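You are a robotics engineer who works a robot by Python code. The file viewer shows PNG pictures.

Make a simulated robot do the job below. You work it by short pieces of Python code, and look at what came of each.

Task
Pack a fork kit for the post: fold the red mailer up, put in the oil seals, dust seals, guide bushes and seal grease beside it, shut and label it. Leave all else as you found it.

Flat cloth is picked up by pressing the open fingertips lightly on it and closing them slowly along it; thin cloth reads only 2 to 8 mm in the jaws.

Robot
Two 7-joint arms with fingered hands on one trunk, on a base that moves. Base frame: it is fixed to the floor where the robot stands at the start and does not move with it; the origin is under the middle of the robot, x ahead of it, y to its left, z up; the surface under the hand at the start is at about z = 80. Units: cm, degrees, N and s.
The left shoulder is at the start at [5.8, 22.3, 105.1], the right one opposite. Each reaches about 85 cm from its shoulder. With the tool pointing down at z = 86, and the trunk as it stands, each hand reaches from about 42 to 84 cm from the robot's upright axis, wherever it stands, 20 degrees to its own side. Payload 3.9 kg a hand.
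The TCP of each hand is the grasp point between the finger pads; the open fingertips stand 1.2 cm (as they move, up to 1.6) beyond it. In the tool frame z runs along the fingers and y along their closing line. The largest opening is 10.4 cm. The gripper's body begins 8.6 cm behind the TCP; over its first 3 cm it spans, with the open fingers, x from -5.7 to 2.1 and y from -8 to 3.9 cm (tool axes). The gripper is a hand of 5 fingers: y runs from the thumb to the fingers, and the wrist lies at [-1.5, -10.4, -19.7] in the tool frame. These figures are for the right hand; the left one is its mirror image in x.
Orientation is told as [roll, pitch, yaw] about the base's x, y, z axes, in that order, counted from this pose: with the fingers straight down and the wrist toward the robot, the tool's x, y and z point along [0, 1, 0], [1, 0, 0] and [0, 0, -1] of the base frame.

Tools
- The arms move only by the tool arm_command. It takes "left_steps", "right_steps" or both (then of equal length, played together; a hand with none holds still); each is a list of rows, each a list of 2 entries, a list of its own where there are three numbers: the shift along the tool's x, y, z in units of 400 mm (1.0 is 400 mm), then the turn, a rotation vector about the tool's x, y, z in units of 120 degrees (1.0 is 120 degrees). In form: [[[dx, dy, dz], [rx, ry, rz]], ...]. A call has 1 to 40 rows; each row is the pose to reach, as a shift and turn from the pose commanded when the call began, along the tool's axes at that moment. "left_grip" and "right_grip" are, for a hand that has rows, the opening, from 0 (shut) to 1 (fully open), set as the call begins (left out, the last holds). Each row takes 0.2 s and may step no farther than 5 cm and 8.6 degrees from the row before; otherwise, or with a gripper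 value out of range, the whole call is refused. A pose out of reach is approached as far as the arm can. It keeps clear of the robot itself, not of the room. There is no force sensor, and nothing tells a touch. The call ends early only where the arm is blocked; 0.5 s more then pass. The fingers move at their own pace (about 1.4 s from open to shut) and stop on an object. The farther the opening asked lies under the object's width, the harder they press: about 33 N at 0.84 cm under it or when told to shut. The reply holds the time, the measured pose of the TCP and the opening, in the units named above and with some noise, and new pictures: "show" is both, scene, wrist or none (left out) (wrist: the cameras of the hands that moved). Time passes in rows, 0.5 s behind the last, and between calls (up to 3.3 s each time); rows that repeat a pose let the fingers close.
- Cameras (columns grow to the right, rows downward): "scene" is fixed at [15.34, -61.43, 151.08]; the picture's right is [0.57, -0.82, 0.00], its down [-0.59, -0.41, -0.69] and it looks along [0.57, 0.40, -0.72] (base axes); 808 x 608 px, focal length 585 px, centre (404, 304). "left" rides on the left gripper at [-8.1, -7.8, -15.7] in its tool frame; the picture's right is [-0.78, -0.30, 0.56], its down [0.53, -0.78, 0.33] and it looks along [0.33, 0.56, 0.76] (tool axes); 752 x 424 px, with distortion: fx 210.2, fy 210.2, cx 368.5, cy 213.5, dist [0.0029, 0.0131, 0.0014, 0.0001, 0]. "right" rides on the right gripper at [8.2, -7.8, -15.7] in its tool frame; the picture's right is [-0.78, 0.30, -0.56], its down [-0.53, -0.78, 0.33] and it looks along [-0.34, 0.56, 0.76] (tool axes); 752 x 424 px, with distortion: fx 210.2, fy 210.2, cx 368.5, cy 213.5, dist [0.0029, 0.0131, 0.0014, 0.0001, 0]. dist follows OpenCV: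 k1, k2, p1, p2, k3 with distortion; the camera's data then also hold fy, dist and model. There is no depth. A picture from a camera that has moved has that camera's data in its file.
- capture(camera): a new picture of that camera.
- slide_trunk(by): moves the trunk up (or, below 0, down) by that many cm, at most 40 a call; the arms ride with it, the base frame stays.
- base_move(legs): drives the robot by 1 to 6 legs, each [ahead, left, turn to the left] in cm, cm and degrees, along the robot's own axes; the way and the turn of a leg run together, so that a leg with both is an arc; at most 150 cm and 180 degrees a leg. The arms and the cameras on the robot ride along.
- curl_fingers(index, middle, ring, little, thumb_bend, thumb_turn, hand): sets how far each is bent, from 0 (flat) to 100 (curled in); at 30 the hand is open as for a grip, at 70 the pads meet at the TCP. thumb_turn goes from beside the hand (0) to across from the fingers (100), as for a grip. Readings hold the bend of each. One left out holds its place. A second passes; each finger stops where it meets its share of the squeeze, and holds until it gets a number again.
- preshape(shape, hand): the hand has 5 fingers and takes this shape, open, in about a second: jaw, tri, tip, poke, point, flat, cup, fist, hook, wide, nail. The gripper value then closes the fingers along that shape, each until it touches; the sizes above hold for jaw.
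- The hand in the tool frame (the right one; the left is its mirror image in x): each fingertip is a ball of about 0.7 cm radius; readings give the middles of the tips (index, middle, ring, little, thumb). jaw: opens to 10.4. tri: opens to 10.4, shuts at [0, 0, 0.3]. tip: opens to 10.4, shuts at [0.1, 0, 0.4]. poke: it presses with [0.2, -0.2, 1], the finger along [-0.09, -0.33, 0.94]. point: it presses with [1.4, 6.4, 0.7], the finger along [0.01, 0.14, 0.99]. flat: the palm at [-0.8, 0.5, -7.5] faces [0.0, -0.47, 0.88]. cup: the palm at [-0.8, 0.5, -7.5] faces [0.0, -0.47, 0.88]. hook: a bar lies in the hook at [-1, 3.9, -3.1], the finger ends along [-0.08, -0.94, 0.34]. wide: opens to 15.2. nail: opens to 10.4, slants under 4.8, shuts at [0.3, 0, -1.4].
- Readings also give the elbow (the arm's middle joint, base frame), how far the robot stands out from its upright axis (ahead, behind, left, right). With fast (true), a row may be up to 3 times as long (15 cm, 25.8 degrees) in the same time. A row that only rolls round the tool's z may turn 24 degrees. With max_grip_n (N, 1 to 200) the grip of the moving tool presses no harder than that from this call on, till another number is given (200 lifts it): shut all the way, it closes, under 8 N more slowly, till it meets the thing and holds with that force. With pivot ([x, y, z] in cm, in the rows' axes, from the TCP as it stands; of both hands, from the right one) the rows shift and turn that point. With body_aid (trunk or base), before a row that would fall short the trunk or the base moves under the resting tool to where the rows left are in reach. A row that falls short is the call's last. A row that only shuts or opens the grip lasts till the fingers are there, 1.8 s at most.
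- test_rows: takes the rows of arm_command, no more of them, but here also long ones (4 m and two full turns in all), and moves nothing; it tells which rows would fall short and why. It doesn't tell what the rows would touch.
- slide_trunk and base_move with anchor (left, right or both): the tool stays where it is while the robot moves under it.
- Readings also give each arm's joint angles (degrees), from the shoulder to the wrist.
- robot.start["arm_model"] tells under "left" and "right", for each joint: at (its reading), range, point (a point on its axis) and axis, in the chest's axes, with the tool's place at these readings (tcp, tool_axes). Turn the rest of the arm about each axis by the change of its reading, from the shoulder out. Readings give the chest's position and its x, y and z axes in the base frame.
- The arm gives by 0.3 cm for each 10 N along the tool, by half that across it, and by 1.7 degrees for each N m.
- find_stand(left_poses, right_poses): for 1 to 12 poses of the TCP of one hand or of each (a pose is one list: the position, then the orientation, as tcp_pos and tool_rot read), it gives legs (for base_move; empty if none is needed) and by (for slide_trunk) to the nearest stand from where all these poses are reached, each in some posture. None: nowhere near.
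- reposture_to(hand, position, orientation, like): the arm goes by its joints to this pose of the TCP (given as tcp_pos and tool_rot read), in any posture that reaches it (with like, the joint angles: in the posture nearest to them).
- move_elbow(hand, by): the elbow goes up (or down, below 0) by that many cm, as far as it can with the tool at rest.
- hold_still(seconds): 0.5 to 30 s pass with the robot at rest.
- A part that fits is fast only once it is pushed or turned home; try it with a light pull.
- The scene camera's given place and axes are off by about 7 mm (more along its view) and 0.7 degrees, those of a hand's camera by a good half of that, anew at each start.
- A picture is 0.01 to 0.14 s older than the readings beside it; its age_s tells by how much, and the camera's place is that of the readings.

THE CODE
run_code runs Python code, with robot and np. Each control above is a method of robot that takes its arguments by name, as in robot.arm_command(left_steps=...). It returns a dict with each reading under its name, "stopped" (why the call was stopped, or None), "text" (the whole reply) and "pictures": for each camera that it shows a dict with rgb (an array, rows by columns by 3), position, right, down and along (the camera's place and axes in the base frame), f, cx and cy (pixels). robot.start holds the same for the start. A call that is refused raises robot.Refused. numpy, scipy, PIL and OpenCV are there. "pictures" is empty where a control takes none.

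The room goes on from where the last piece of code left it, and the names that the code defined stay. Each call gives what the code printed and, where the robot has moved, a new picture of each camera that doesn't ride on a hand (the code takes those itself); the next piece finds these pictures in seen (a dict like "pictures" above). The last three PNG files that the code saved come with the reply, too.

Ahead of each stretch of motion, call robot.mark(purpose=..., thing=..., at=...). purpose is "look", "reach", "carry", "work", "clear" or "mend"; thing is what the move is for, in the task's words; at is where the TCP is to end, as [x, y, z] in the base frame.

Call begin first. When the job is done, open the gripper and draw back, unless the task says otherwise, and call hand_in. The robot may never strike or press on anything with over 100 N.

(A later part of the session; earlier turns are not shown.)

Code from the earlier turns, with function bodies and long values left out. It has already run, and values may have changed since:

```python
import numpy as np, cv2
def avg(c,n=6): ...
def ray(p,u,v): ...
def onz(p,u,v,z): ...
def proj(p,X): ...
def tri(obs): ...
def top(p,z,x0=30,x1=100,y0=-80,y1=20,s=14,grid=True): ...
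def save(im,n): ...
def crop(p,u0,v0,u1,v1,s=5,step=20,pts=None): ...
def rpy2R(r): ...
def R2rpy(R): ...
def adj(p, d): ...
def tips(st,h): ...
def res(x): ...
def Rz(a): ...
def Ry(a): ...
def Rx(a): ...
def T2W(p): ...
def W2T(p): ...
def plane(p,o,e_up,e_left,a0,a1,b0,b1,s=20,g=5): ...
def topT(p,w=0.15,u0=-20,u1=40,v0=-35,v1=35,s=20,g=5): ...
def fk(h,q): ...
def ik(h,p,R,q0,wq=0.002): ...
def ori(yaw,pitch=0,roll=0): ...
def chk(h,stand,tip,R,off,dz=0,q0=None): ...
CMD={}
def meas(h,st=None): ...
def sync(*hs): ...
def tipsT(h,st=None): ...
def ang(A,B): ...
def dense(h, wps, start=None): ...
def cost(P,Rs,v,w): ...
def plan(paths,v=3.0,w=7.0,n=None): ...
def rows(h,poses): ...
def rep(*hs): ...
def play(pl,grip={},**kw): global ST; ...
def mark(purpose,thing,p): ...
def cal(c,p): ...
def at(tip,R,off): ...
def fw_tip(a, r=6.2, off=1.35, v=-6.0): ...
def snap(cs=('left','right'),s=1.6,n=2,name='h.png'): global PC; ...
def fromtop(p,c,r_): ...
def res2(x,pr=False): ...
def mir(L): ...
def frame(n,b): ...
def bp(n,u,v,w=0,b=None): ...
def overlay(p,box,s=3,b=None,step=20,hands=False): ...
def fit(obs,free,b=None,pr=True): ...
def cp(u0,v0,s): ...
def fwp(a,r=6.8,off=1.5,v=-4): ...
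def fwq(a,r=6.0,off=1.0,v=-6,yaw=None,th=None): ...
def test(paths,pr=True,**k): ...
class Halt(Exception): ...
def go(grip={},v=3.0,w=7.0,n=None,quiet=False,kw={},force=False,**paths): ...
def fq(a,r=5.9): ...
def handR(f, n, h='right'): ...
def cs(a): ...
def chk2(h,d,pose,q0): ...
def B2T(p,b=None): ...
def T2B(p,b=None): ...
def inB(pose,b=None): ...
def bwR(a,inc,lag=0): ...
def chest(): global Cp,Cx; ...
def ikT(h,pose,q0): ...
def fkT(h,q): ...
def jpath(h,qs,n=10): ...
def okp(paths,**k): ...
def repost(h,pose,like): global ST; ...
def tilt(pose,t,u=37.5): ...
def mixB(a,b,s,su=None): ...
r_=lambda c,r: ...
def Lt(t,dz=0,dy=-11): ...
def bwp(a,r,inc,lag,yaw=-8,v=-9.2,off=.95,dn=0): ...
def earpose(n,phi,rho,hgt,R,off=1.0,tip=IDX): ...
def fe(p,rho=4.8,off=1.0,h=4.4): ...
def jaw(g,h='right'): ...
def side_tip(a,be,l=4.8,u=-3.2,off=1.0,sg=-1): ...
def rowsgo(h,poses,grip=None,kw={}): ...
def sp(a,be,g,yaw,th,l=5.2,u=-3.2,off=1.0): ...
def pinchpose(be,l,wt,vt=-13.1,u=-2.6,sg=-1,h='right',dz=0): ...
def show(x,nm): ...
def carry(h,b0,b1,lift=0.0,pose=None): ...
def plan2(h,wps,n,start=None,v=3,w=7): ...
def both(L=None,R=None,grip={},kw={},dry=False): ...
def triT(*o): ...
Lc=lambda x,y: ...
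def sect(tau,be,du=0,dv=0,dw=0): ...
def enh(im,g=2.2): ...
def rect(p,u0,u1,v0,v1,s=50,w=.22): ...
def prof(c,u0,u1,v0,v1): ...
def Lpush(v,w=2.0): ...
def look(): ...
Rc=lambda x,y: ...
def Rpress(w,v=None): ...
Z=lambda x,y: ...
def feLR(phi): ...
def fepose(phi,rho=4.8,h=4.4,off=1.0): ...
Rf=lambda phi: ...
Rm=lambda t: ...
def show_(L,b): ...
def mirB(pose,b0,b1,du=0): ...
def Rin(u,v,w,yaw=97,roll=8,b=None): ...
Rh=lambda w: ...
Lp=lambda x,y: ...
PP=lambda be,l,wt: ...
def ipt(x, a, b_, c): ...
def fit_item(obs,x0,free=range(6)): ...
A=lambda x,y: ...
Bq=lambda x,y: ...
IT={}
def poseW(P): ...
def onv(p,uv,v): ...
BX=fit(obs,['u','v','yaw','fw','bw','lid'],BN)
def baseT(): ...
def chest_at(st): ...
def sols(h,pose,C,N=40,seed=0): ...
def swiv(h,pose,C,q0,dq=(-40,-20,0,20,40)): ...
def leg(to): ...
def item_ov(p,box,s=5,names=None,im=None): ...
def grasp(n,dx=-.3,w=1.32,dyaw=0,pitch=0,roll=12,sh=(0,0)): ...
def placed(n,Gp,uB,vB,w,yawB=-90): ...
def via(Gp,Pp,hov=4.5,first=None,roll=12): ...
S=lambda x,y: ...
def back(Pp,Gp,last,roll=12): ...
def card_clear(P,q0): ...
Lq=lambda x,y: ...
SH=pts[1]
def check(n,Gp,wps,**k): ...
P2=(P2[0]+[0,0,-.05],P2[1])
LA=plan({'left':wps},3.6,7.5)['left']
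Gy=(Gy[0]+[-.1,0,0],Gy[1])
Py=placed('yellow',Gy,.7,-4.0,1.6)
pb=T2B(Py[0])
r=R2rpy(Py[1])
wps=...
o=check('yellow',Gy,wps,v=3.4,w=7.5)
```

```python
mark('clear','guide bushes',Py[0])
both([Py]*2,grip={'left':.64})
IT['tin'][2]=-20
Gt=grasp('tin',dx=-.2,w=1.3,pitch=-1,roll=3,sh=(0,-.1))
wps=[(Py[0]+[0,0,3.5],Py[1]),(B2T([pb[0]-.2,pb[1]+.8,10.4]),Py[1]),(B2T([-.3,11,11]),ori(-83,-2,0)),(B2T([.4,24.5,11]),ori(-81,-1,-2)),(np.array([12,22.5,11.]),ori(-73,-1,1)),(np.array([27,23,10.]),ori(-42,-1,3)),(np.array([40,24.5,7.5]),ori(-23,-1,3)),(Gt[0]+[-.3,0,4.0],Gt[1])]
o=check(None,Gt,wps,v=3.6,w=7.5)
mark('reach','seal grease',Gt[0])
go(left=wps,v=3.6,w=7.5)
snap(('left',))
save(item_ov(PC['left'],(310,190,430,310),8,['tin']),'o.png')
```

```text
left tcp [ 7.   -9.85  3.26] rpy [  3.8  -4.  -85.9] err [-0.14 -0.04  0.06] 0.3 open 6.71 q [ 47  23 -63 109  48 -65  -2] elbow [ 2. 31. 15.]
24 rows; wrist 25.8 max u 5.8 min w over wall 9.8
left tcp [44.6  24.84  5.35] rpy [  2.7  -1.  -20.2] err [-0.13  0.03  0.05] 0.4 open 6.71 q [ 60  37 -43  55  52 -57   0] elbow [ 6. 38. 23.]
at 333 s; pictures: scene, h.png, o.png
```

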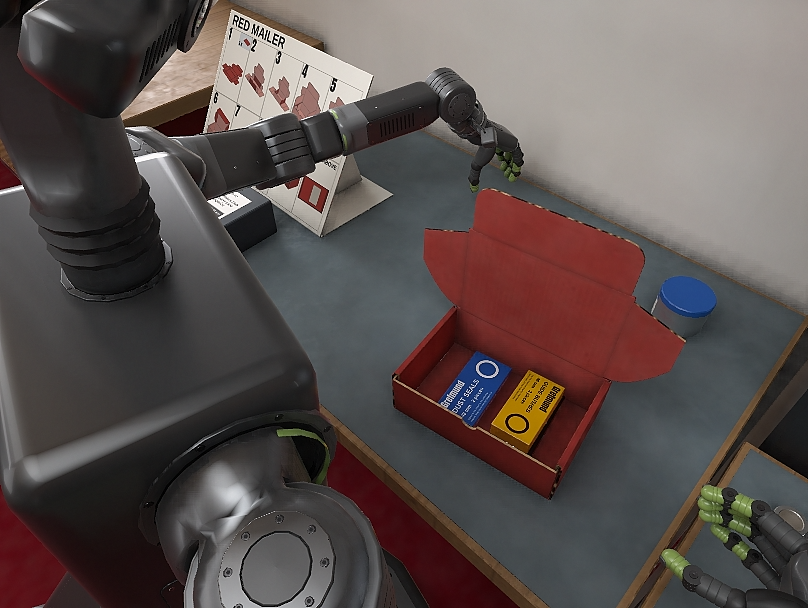

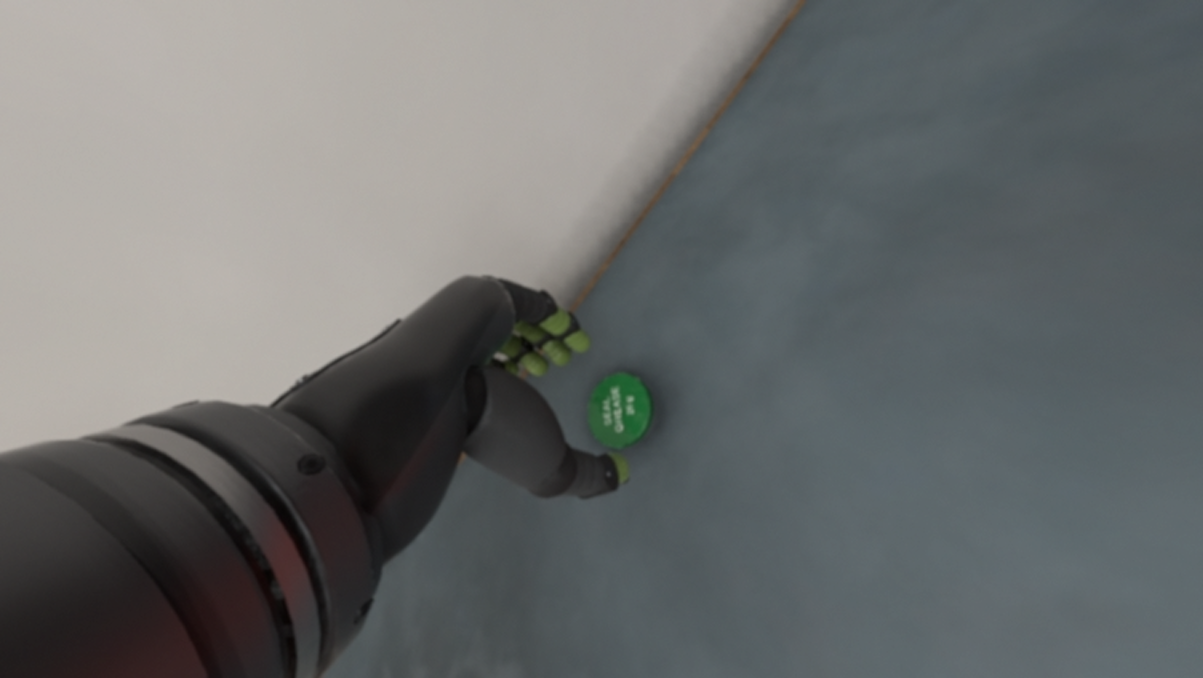

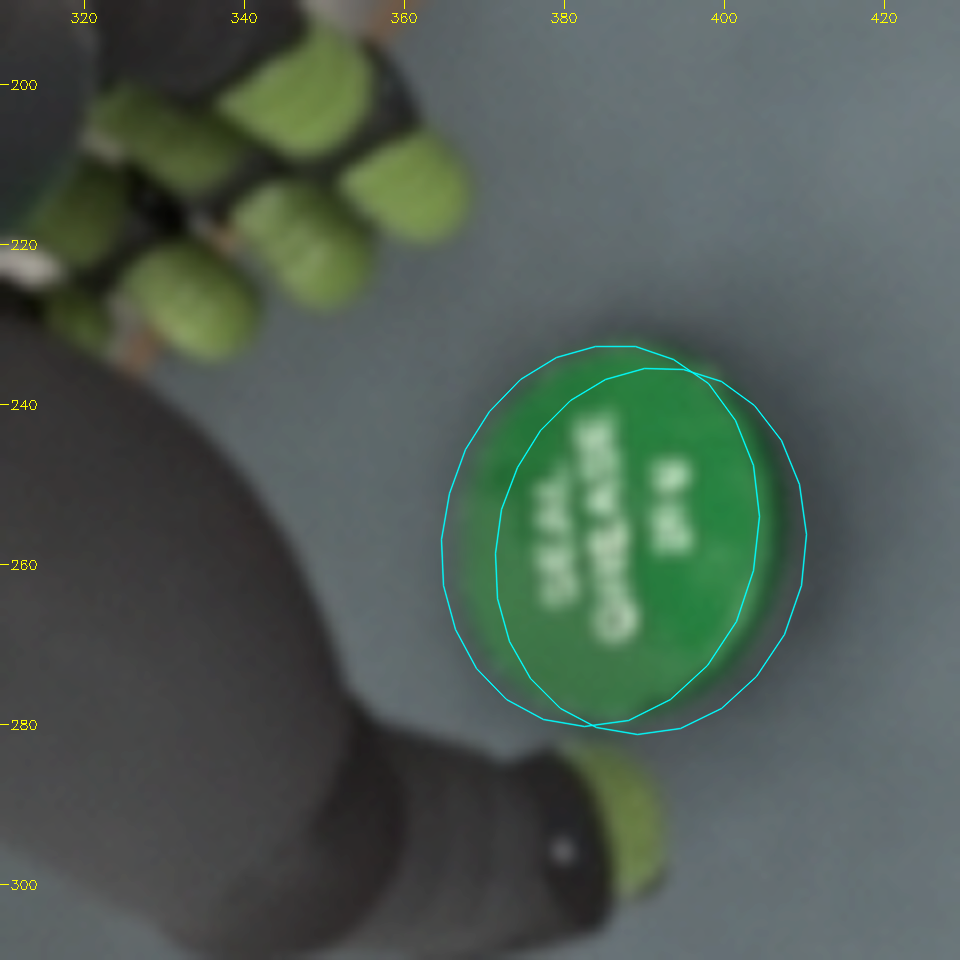

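```python
IT['tin'][:2]=[45.1,24.88]
Gt=grasp('tin',dx=-.15,w=1.28,pitch=-1,roll=3,sh=(.05,0))
both(plan2('left',[Gt],4))
print(tipsT('left').round(2))
both([Gt]*4,grip={'left':.3},kw=dict(max_grip_n=14))
print(tipsT('left').round(2))
snap(('left',))
save(item_ov(PC['left'],(310,190,430,310),8,['tin']),'o.png')
```

```text
left tcp [45.06 24.81  1.43] rpy [  2.9  -1.1 -20.3] err [-0.04  0.07  0.15] 0.3 open 6.71 q [ 59  34 -43  48  52 -51  -3] elbow [ 6. 37. 22.]
[[48.62 22.89  1.05]
 [49.31 24.47  1.06]
 [49.87 26.03  1.61]
 [50.55 27.32  2.9 ]
 [41.24 26.14  1.05]]
left tcp [45.05 24.77  1.39] rpy [  2.9  -1.  -20.2] err [-0.04  0.03  0.11] 0.2 open 4.08 q [ 59  34 -43  48  52 -51  -3] elbow [ 6. 37. 22.]
[[47.47 23.14  1.09]
 [48.07 24.79  1.  ]
 [48.   26.74  1.57]
 [48.64 27.8   2.89]
 [42.36 25.74  1.04]]
at 336 s; pictures: scene, h.png, o.png
```

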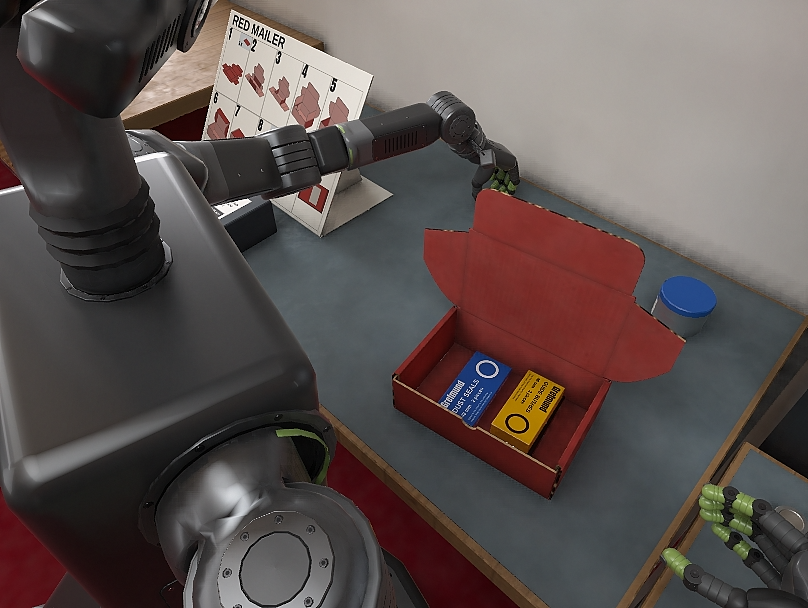

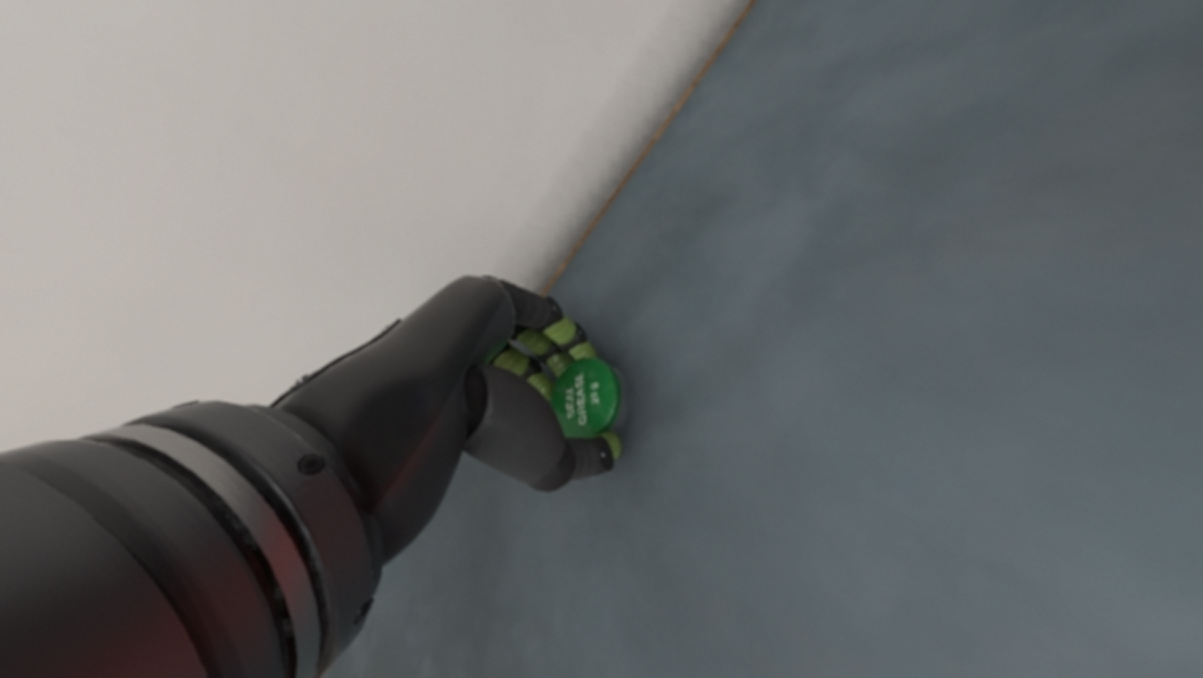

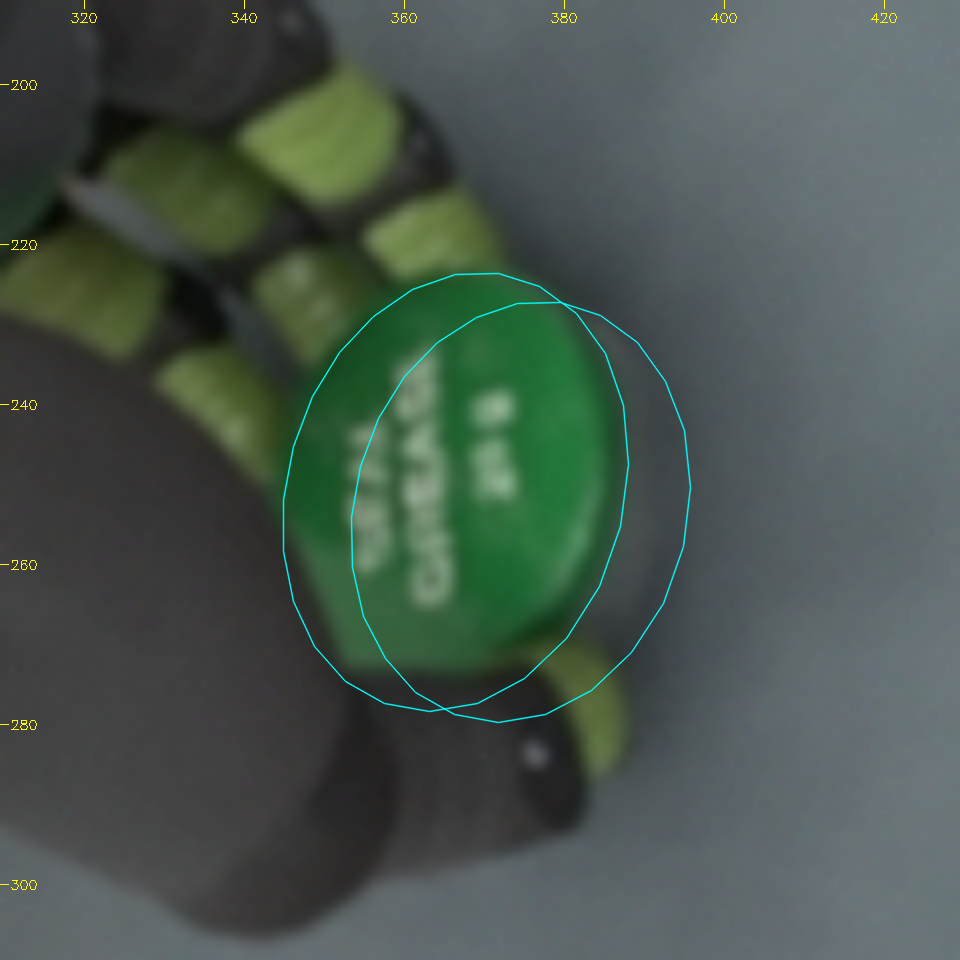

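```python
IT['tin'][:2]=[45.25,25.1]
Pt=placed('tin',Gt,0.2,4.2,1.85,yawB=-86);pb=T2B(Pt[0]);r=R2rpy(Pt[1]);print(pb,r)
wps=[(Gt[0]+[-1.2,0,4],Gt[1]),(np.array([38,24,8.5]),ori(-27,-1,3)),(np.array([26,23,10.5]),ori(-48,-1,3)),(np.array([12,22.5,11.2]),ori(-74,-1,1)),(B2T([.4,24.5,11.5]),ori(-80,-1,-2)),(B2T([-.2,14,11.5]),ori(r[2],-1,0)),(B2T([pb[0],pb[1]+.7,10.3]),Pt[1]),(Pt[0]+[0,0,3.5],Pt[1]),Pt]
o=check(None,Gt,wps,v=3.4,w=7.5)
assert o[:,1].max()<7 and o[:,0].min()>24
mark('carry','seal grease',Pt[0])
go(left=wps,v=3.4,w=7.5)
snap(('left',))
save(crop(PC['scene'],360,230,640,510,4),'o.png')
```

```text
[-0.19  4.19  3.13] [  3.    -1.   -76.77]
24 rows; wrist 25.2 max u 6.3 min w over wall 7.0
left tcp [ 5.25 -1.98  3.14] rpy [  2.9  -1.1 -76.9] err [-0.07 -0.01  0.01] 0.2 open 4.11 q [ 39  33 -59 122  43 -70   8] elbow [-1. 38. 15.]
at 342 s; pictures: scene, h.png, o.png
```

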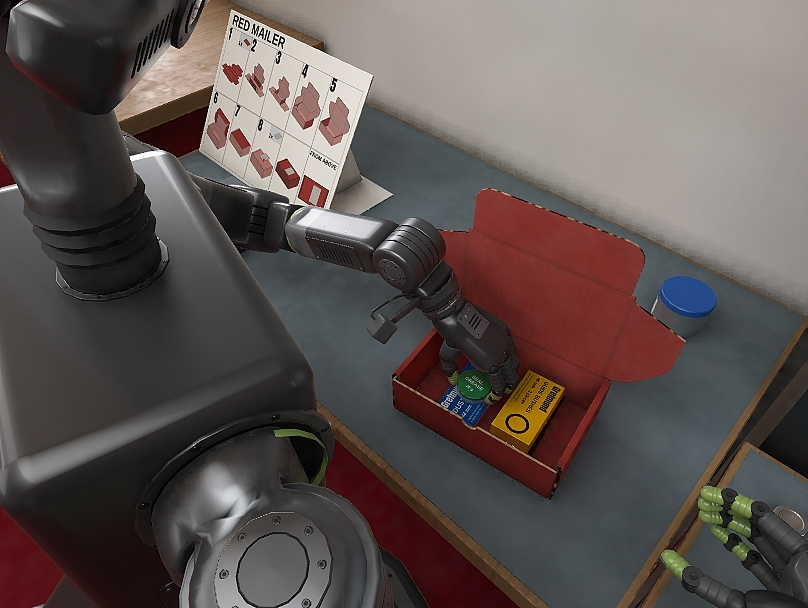

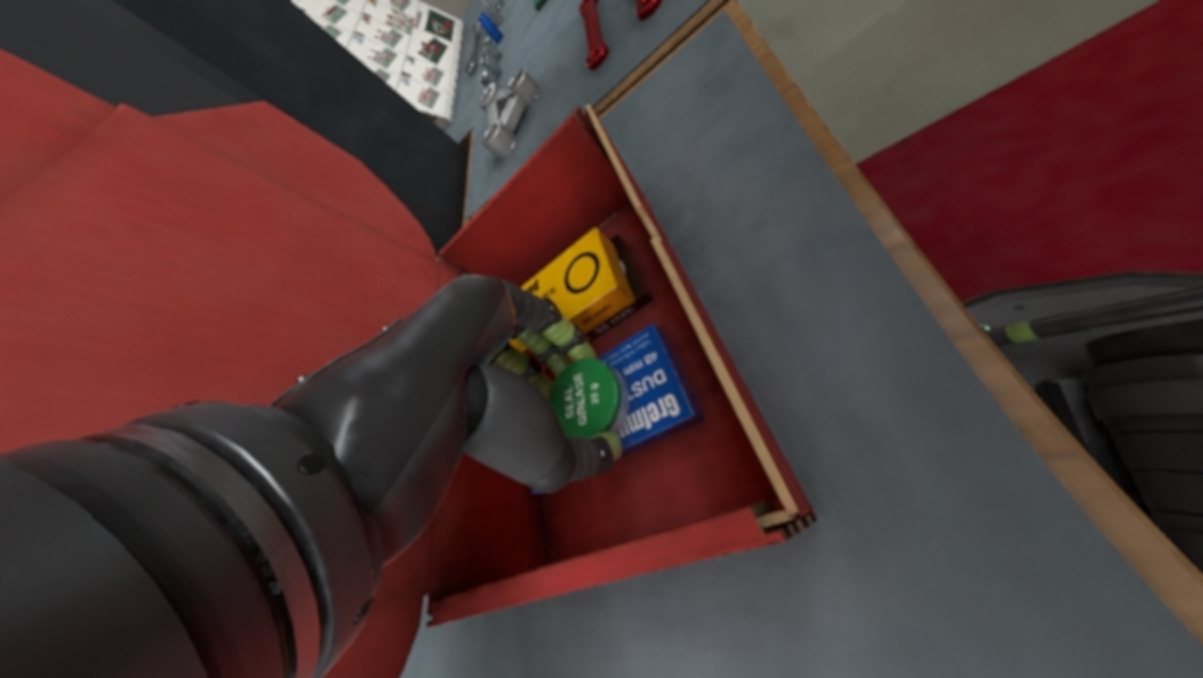

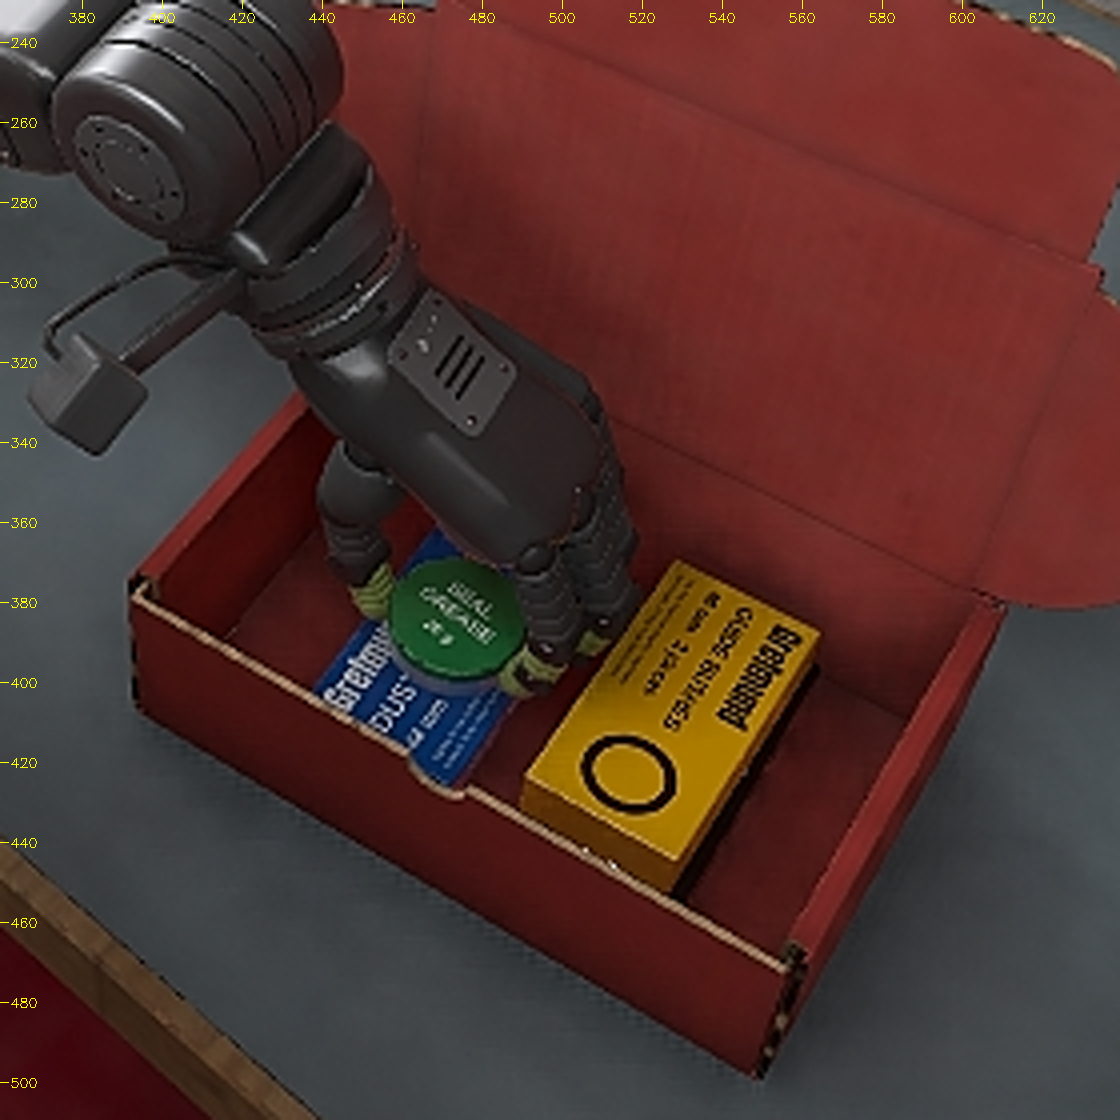

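```python
mark('clear','seal grease',Pt[0]+[0,0,9])
both([Pt]*2,grip={'left':.55})
go(left=[(Pt[0]+[0,0,4],Pt[1]),(Pt[0]+[-1,0,11],ori(-70,-8,3))],v=3)
lg=leg((-49,-7,5));print(lg)
mark('reach','mailer lid',[-14,-2,14])
ST=robot.base_move(legs=[lg]);print(ST['stopped'],baseT());sync();rep()
snap()
```

```text
left tcp [ 5.27 -1.99  3.17] rpy [  2.9  -1.1 -76.9] err [-0.06 -0.02  0.04] 0.2 open 5.68 q [ 39  33 -59 122  43 -70   8] elbow [-1. 38. 15.]
left tcp [ 4.33 -1.79 14.15] rpy [  3.1  -8.  -70.1] err [0.01 0.18 0.02] 0.1 open 5.82 q [ 47  33 -52 136  45 -81  23] elbow [ 2. 37. 17.]
[-18.08278537709065, -13.893513284567062, 19.4]
None [-48.74  -6.82   5.1 ]
left tcp [-14.2   -2.35  14.06] rpy [  3.2  -7.9 -50.6] err [0. 0. 0.] 0.0 open 5.82 q [ 47  33 -52 136  45 -81  22] elbow [-29.  34.  17.]
right tcp [-10.62 -33.51  18.37] rpy [79.9 -0.3 19.3] err [0. 0. 0.] 0.0 open 6.46 q [  98   89 -126  100    6   55  142] elbow [-39. -61.  35.]
at 347 s; pictures: scene, h.png
```

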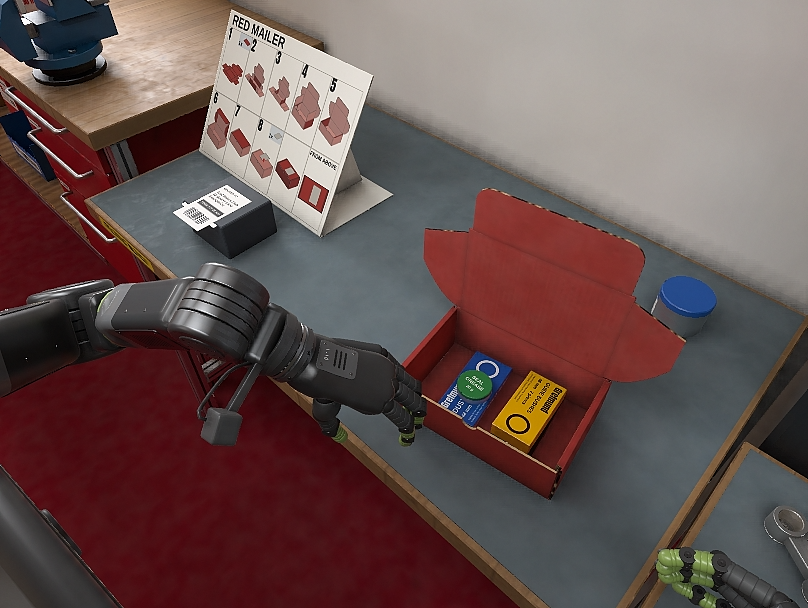

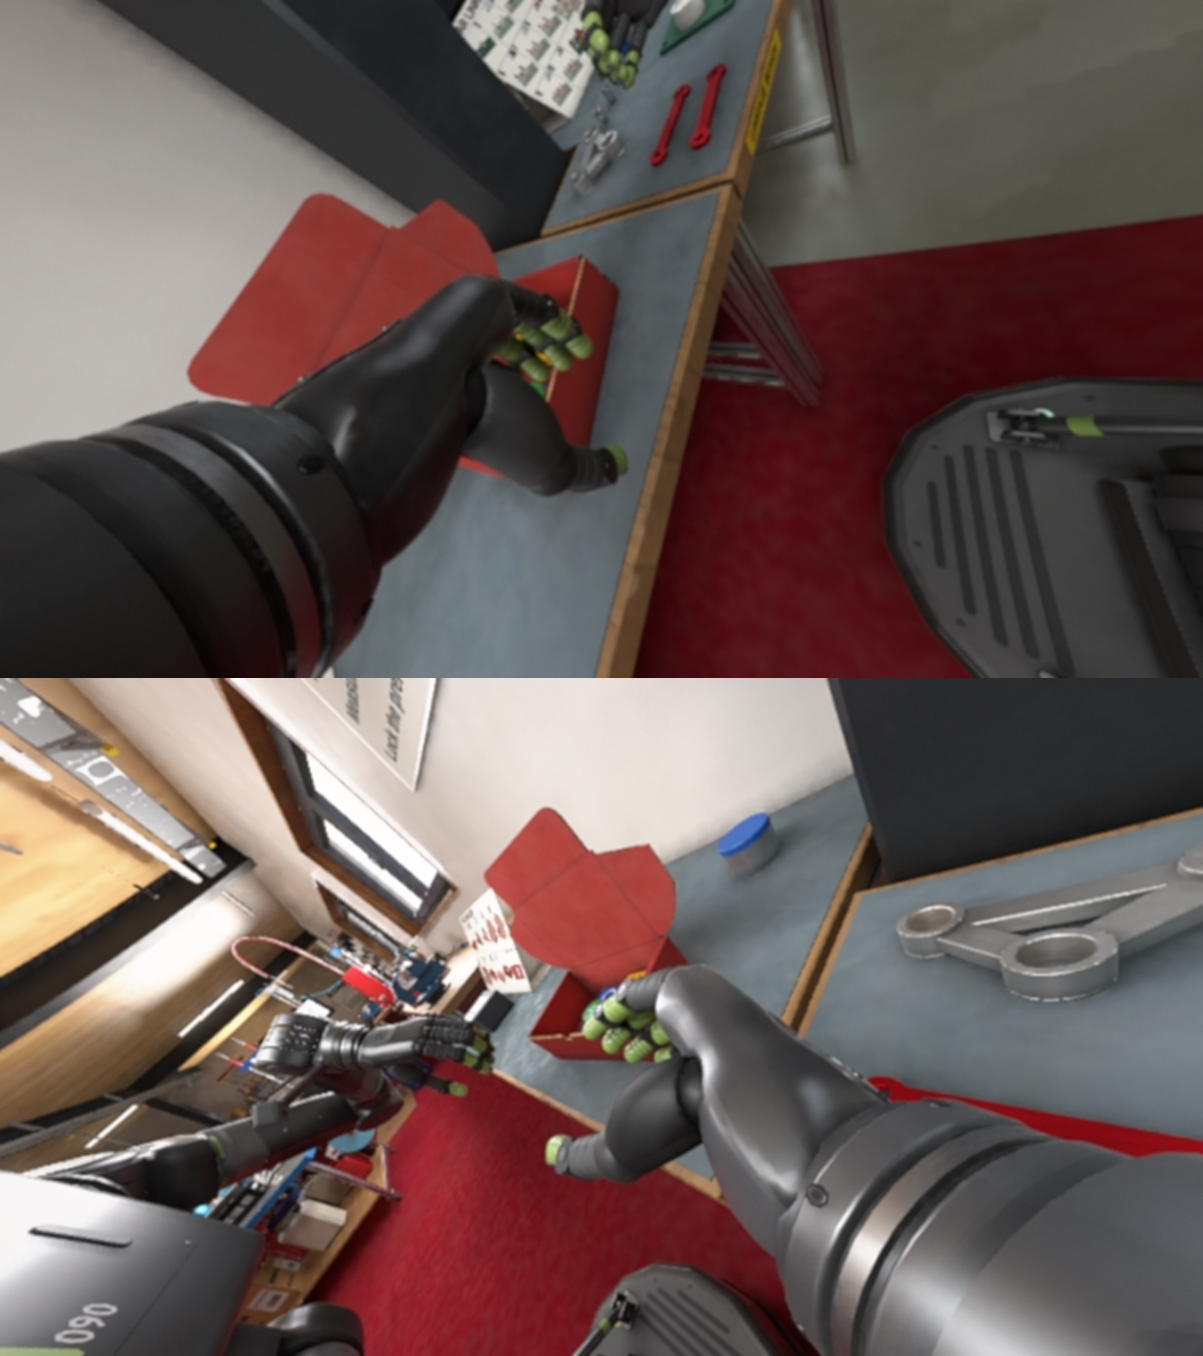

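```python
snap((),n=10)
b=dict(BX);b.update(bw=92,lid=-4)
save(overlay(PC['scene'],(380,170,700,510),4,b),'o.png')
save(np.hstack([overlay(PC['left'],(105,110,400,310),3,b),overlay(PC['right'],(290,70,440,270),3,b)]),'o2.png')
save(np.hstack([enh(crop(PC['left'],180,110,400,230,4),1.3)[:480],enh(crop(PC['right'],295,70,445,190,4),1.1)]),'o3.png')
```

```text
at 347 s; pictures: o.png, o2.png, o3.png
```

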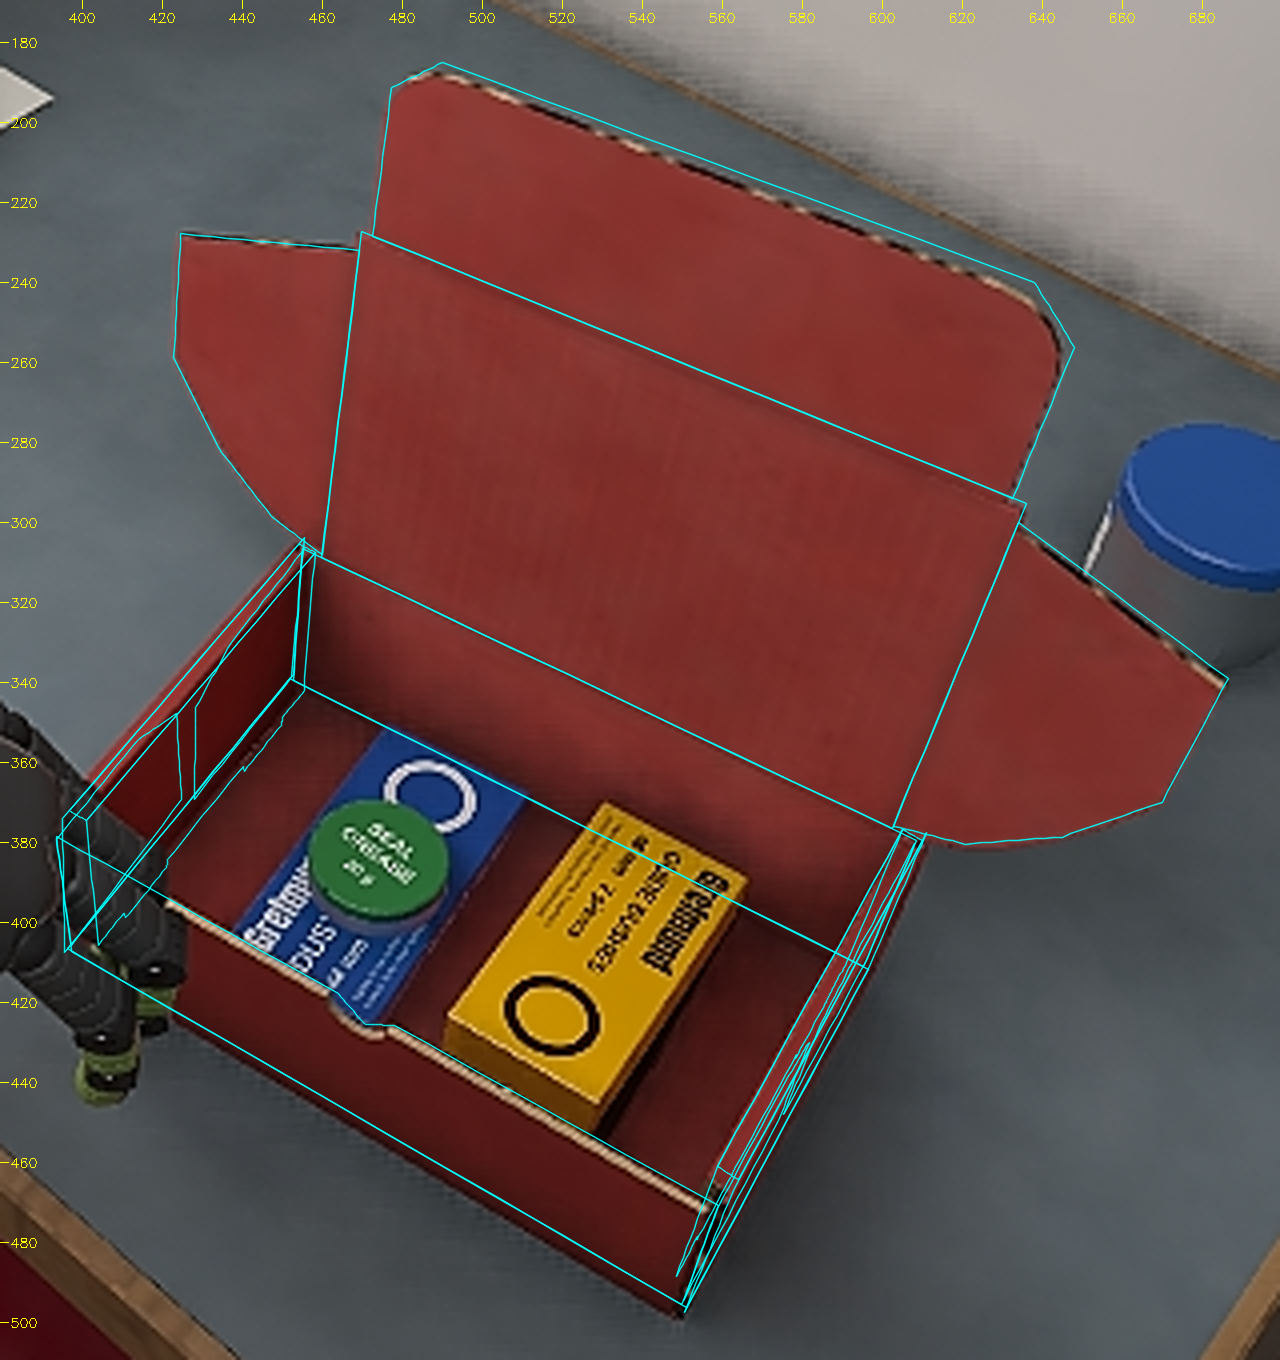

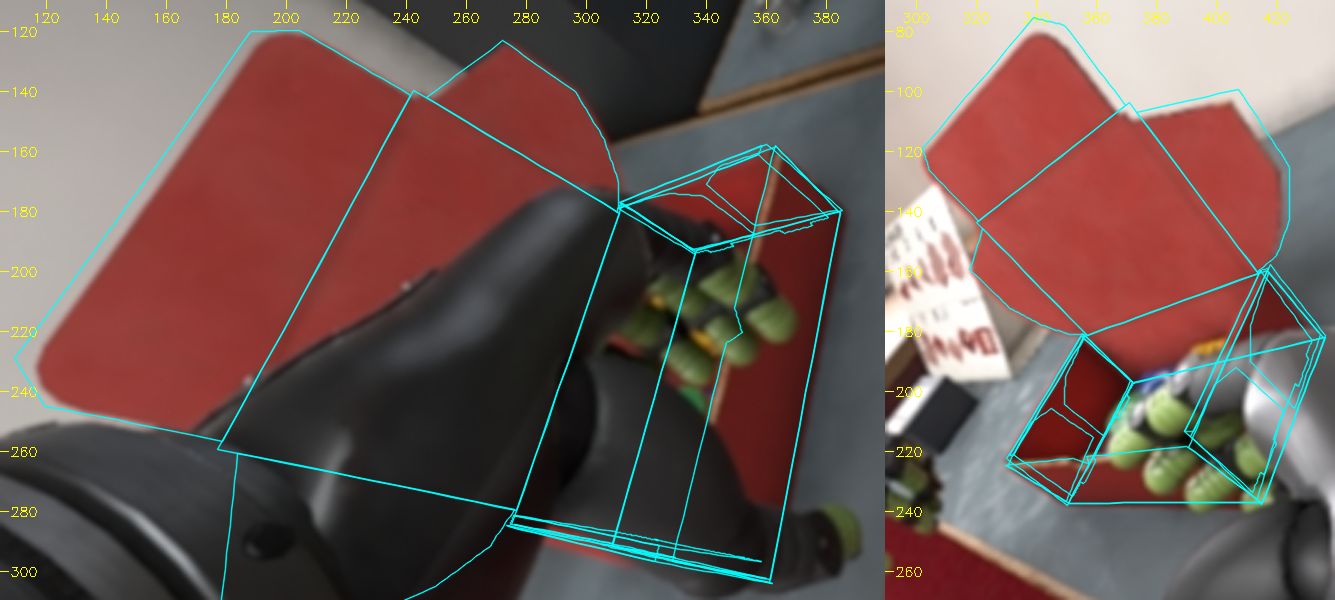

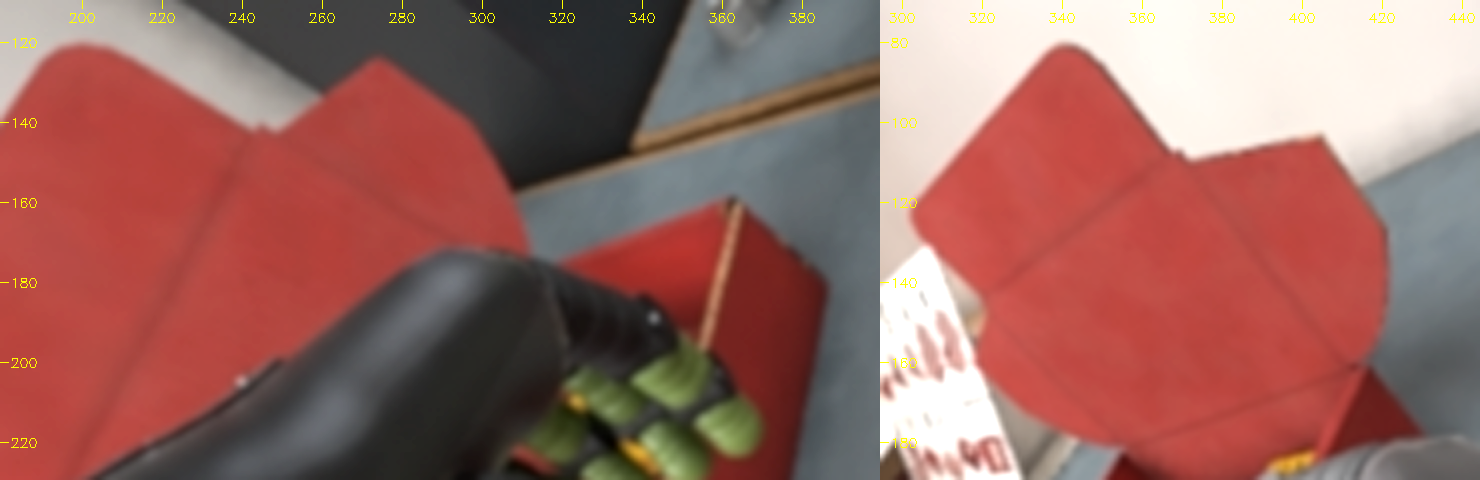

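```python
S=lambda x,y:(380+x/4-.5,170+y/4-.5);Lq=lambda x,y:(180+x/4-.5,110+y/4-.5);Rq=lambda x,y:(295+(x-880)/4-.5,70+y/4-.5)
b=BX
for o in [[('scene',S(1224,686)),('left',Lq(379,57)),('right',Rq(1322,135))],[('scene',S(1022,510)),('left',Lq(262,125)),('right',Rq(1180,150))],[('scene',S(897,832)),('right',Rq(1357,367))],[('scene',S(708,1209)),('left',Lq(737,207))]]:
    triT(*o)
    triT(*o[:2])
BX.update(bw=91.5,lid=-3.5)
print(T2B(bp('lid',30.35,0)),T2B(bp('lid',15.45,0)),T2B(bp('wiR',27.25,-17.75)))
```

```text
T [ 16.17 -22.23  19.68] B [  7.26 -17.54  19.68] [array([-2.5,  1. ]), array([-0.7, -0.5]), array([ 0.9, -1. ])]
T [ 16.63 -22.4   19.49] B [  7.69 -17.79  19.49] [array([0.2, 0.6]), array([-0.4,  0.1])]
T [ 15.31 -15.52  22.69] B [  7.49 -10.79  22.69] [array([-2. ,  1.4]), array([-1.1, -0.5]), array([ 0.8, -0.8])]
T [ 15.76 -15.63  22.51] B [  7.92 -10.96  22.51] [array([0.3, 0.8]), array([-0.6,  0.2])]
T [ 15.01 -15.89   8.13] B [  7.14 -11.1    8.13] [array([-0.5,  0.4]), array([ 0.1, -0.4])]
T [ 15.01 -15.89   8.13] B [  7.14 -11.1    8.13] [array([-0.5,  0.4]), array([ 0.1, -0.4])]
T [ -0.16 -18.77   7.36] B [ -8.3  -11.51   7.36] [array([ 0. , -0.5]), array([ 0.3, -0.1])]
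T [ -0.16 -18.77   7.36] B [ -8.3  -11.51   7.36] [array([ 0. , -0.5]), array([ 0.3, -0.1])]
[ 7.97 -0.   22.91] [ 7.45 -0.    8.02] [  7.86 -17.75  19.81]
at 347 s; pictures: none, as the robot has not moved
```

```python
CT=np.array([7.85,0,22.7])
def tuckP(phi,pitch,l=5.0,v=2.0):
    tip=CT+[-l*np.sin(np.radians(phi)),v,l*np.cos(np.radians(phi))]
    return inB(at(tip,ori(0,pitch),[0,0,.35]))
T0=tuckP(0,-14)
app=[inB((np.array([-8,4,26.]),ori(-28,-14))),inB((np.array([4.5,2.3,33.]),ori(-3,-14))),inB((np.array([7.4,2,31.6]),ori(0,-14))),T0]
fold=[tuckP(p,np.interp(p,[0,30,96],[-14,-42,-84])) for p in [12,24,36,48,60,72,84,96]]
def lidF(th):
    t=np.radians(th);return np.array([7.47,0,7.95]),np.array([-np.cos(t),0,np.sin(t)]),np.array([-np.sin(t),0,-np.cos(t)])
def wingP(h,th,phi,gam,eps,s=10.2,d=4.9,back=0):
    sg=1 if h=='left' else -1;H,es,en=lidF(th);p=np.radians(phi)
    tip=H+s*es+d*np.sin(p)*en+[0,sg*(10.95+d*np.cos(p)),0]
    return inB(at(tip,ori(sg*gam,0,-sg*(90-eps)),[0,0,.35+back]))
Rready=wingP('right',91.5,0,22,35,back=6)
LA=plan2('left',app,16);LF=plan2('left',fold,11,start=T0)
RA=plan2('right',[inB((np.array([-2,-27,21.]),ori(-8,0,66))),Rready],14)
both(LA+LF,RA,dry=True)
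mark('reach','tuck flap',T0[0])
ST=robot.preshape(shape='tri',hand='left');ST=robot.preshape(shape='tri',hand='right')
print(ST['left_fingertips'],ST['left_bend'],ST['right_fingertips'])
both(LA[:14],RA,grip={'left':.36,'right':.36})
print(ST['left_fingertips'],ST['left_bend'])
snap()
```

```text
27 rows ok
[[-0.92, 5.55, 0.42], [0.92, 5.89, 0.42], [2.53, -0.87, -5.54], [3.6, -0.82, -6.16], [0.06, -5.84, 0.17]] [32.0, 30.0, 95.0, 96.0, 30.0, 98.0] [[0.88, 5.83, 0.31], [-1.01, 5.79, 0.43], [-2.51, -0.68, -5.07], [-3.65, -0.86, -5.74], [-0.03, -5.89, 0.23]]
left tcp [12.96 -2.58 31.88] rpy [  0.  -14.1   8.7] err [-0.02  0.35 -0.02] 0.1 open 3.68 q [ 88   7 -62  80  32 -94  59] elbow [-16.  20.  36.]
right tcp [ 15.42 -25.48  21.67] rpy [ 54.9   0.1 -12.7] err [ 0.2   0.08 -0.12] 0.2 open 3.82 q [ 119   53 -139   91    0    2  173] elbow [-23. -53.  44.]
[[-0.83, 2.57, 0.47], [0.94, 2.64, 0.4], [2.46, -0.72, -5.45], [3.6, -0.82, -6.16], [0.0, -2.52, 0.24]] [55.0, 56.0, 95.0, 96.0, 56.0, 100.0]
at 353 s; pictures: scene, h.png
```

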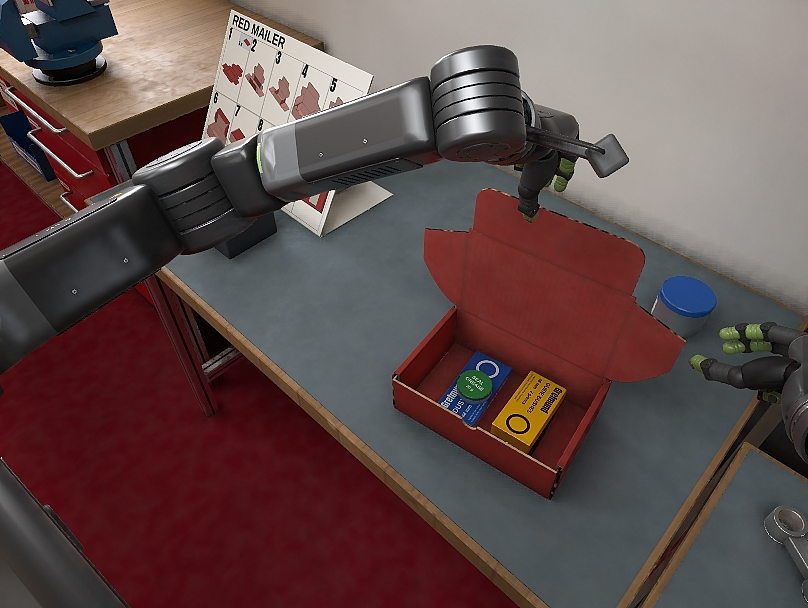

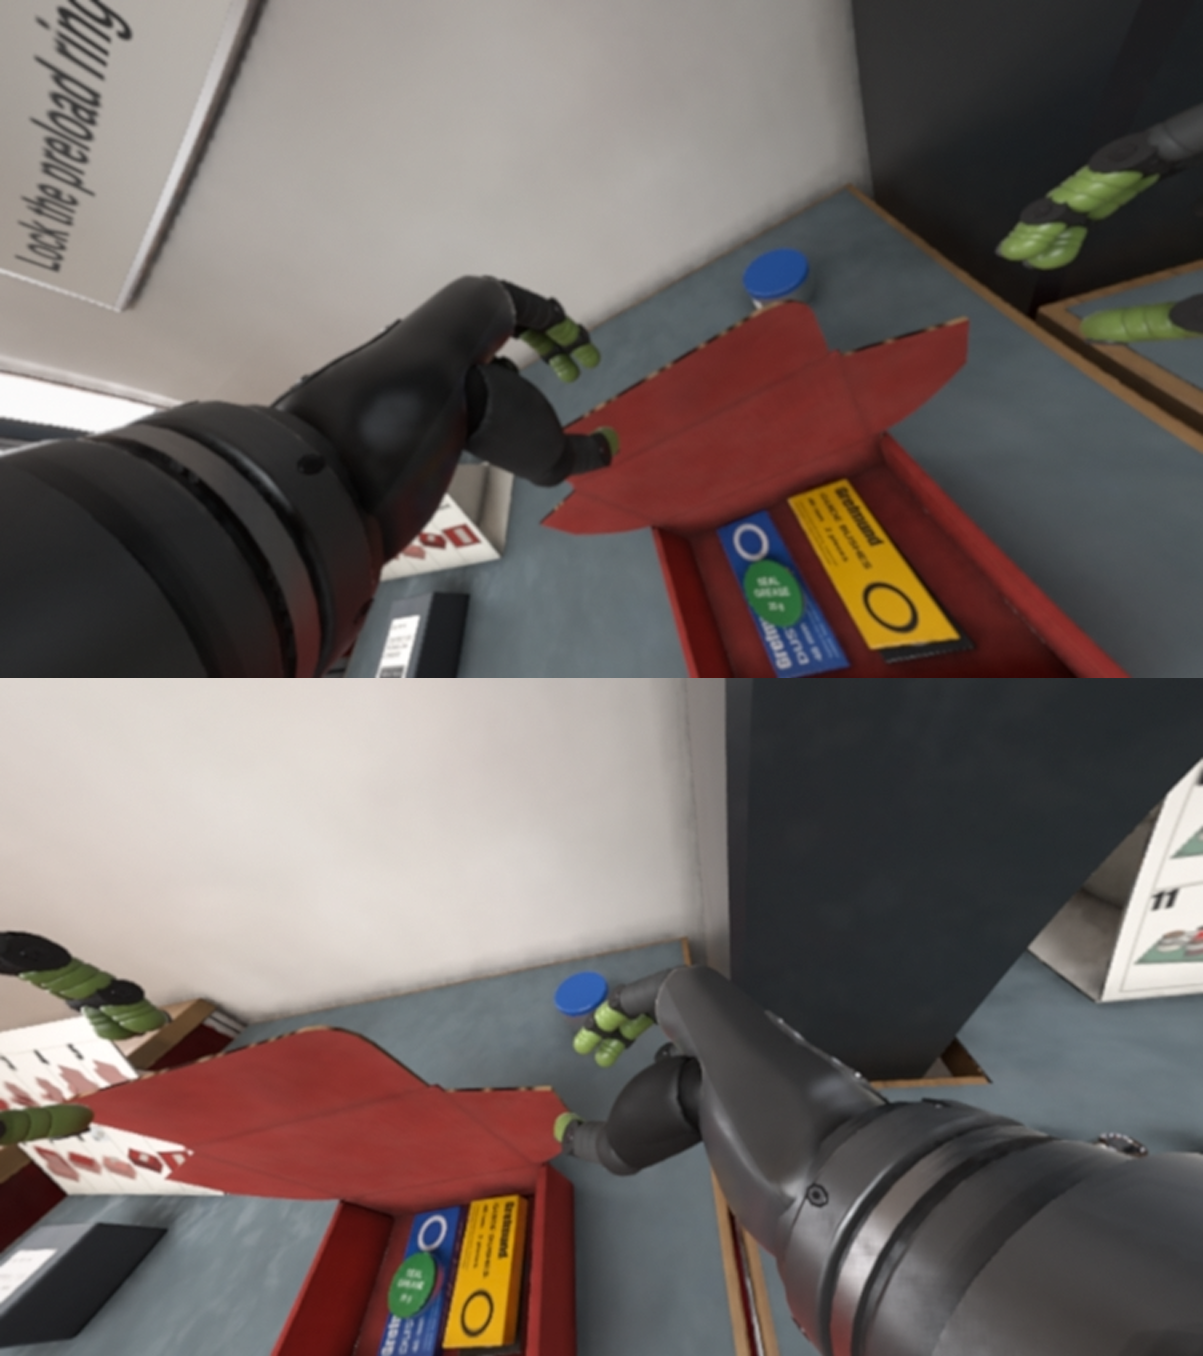

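```python
snap((),n=6)
save(np.vstack([overlay(PC['left'],(320,160,640,400),4),overlay(PC['right'],(50,190,370,400),4)]),'o.png')
GAM=lambda p:np.interp(p,[0,45,97],[24,55,62])
def wseq(h): return [wingP(h,91.5,p,GAM(p),35) for p in [0,15,30,45,62,80,97]]+[wingP(h,th,97,62,np.interp(th,[43,91.5],[3,35])) for th in [80,68,56,43]]
print(test({'right':wseq('right')}))
```

```text
14 rows: every row is in reach
True
at 353 s; pictures: scene, o.png
```

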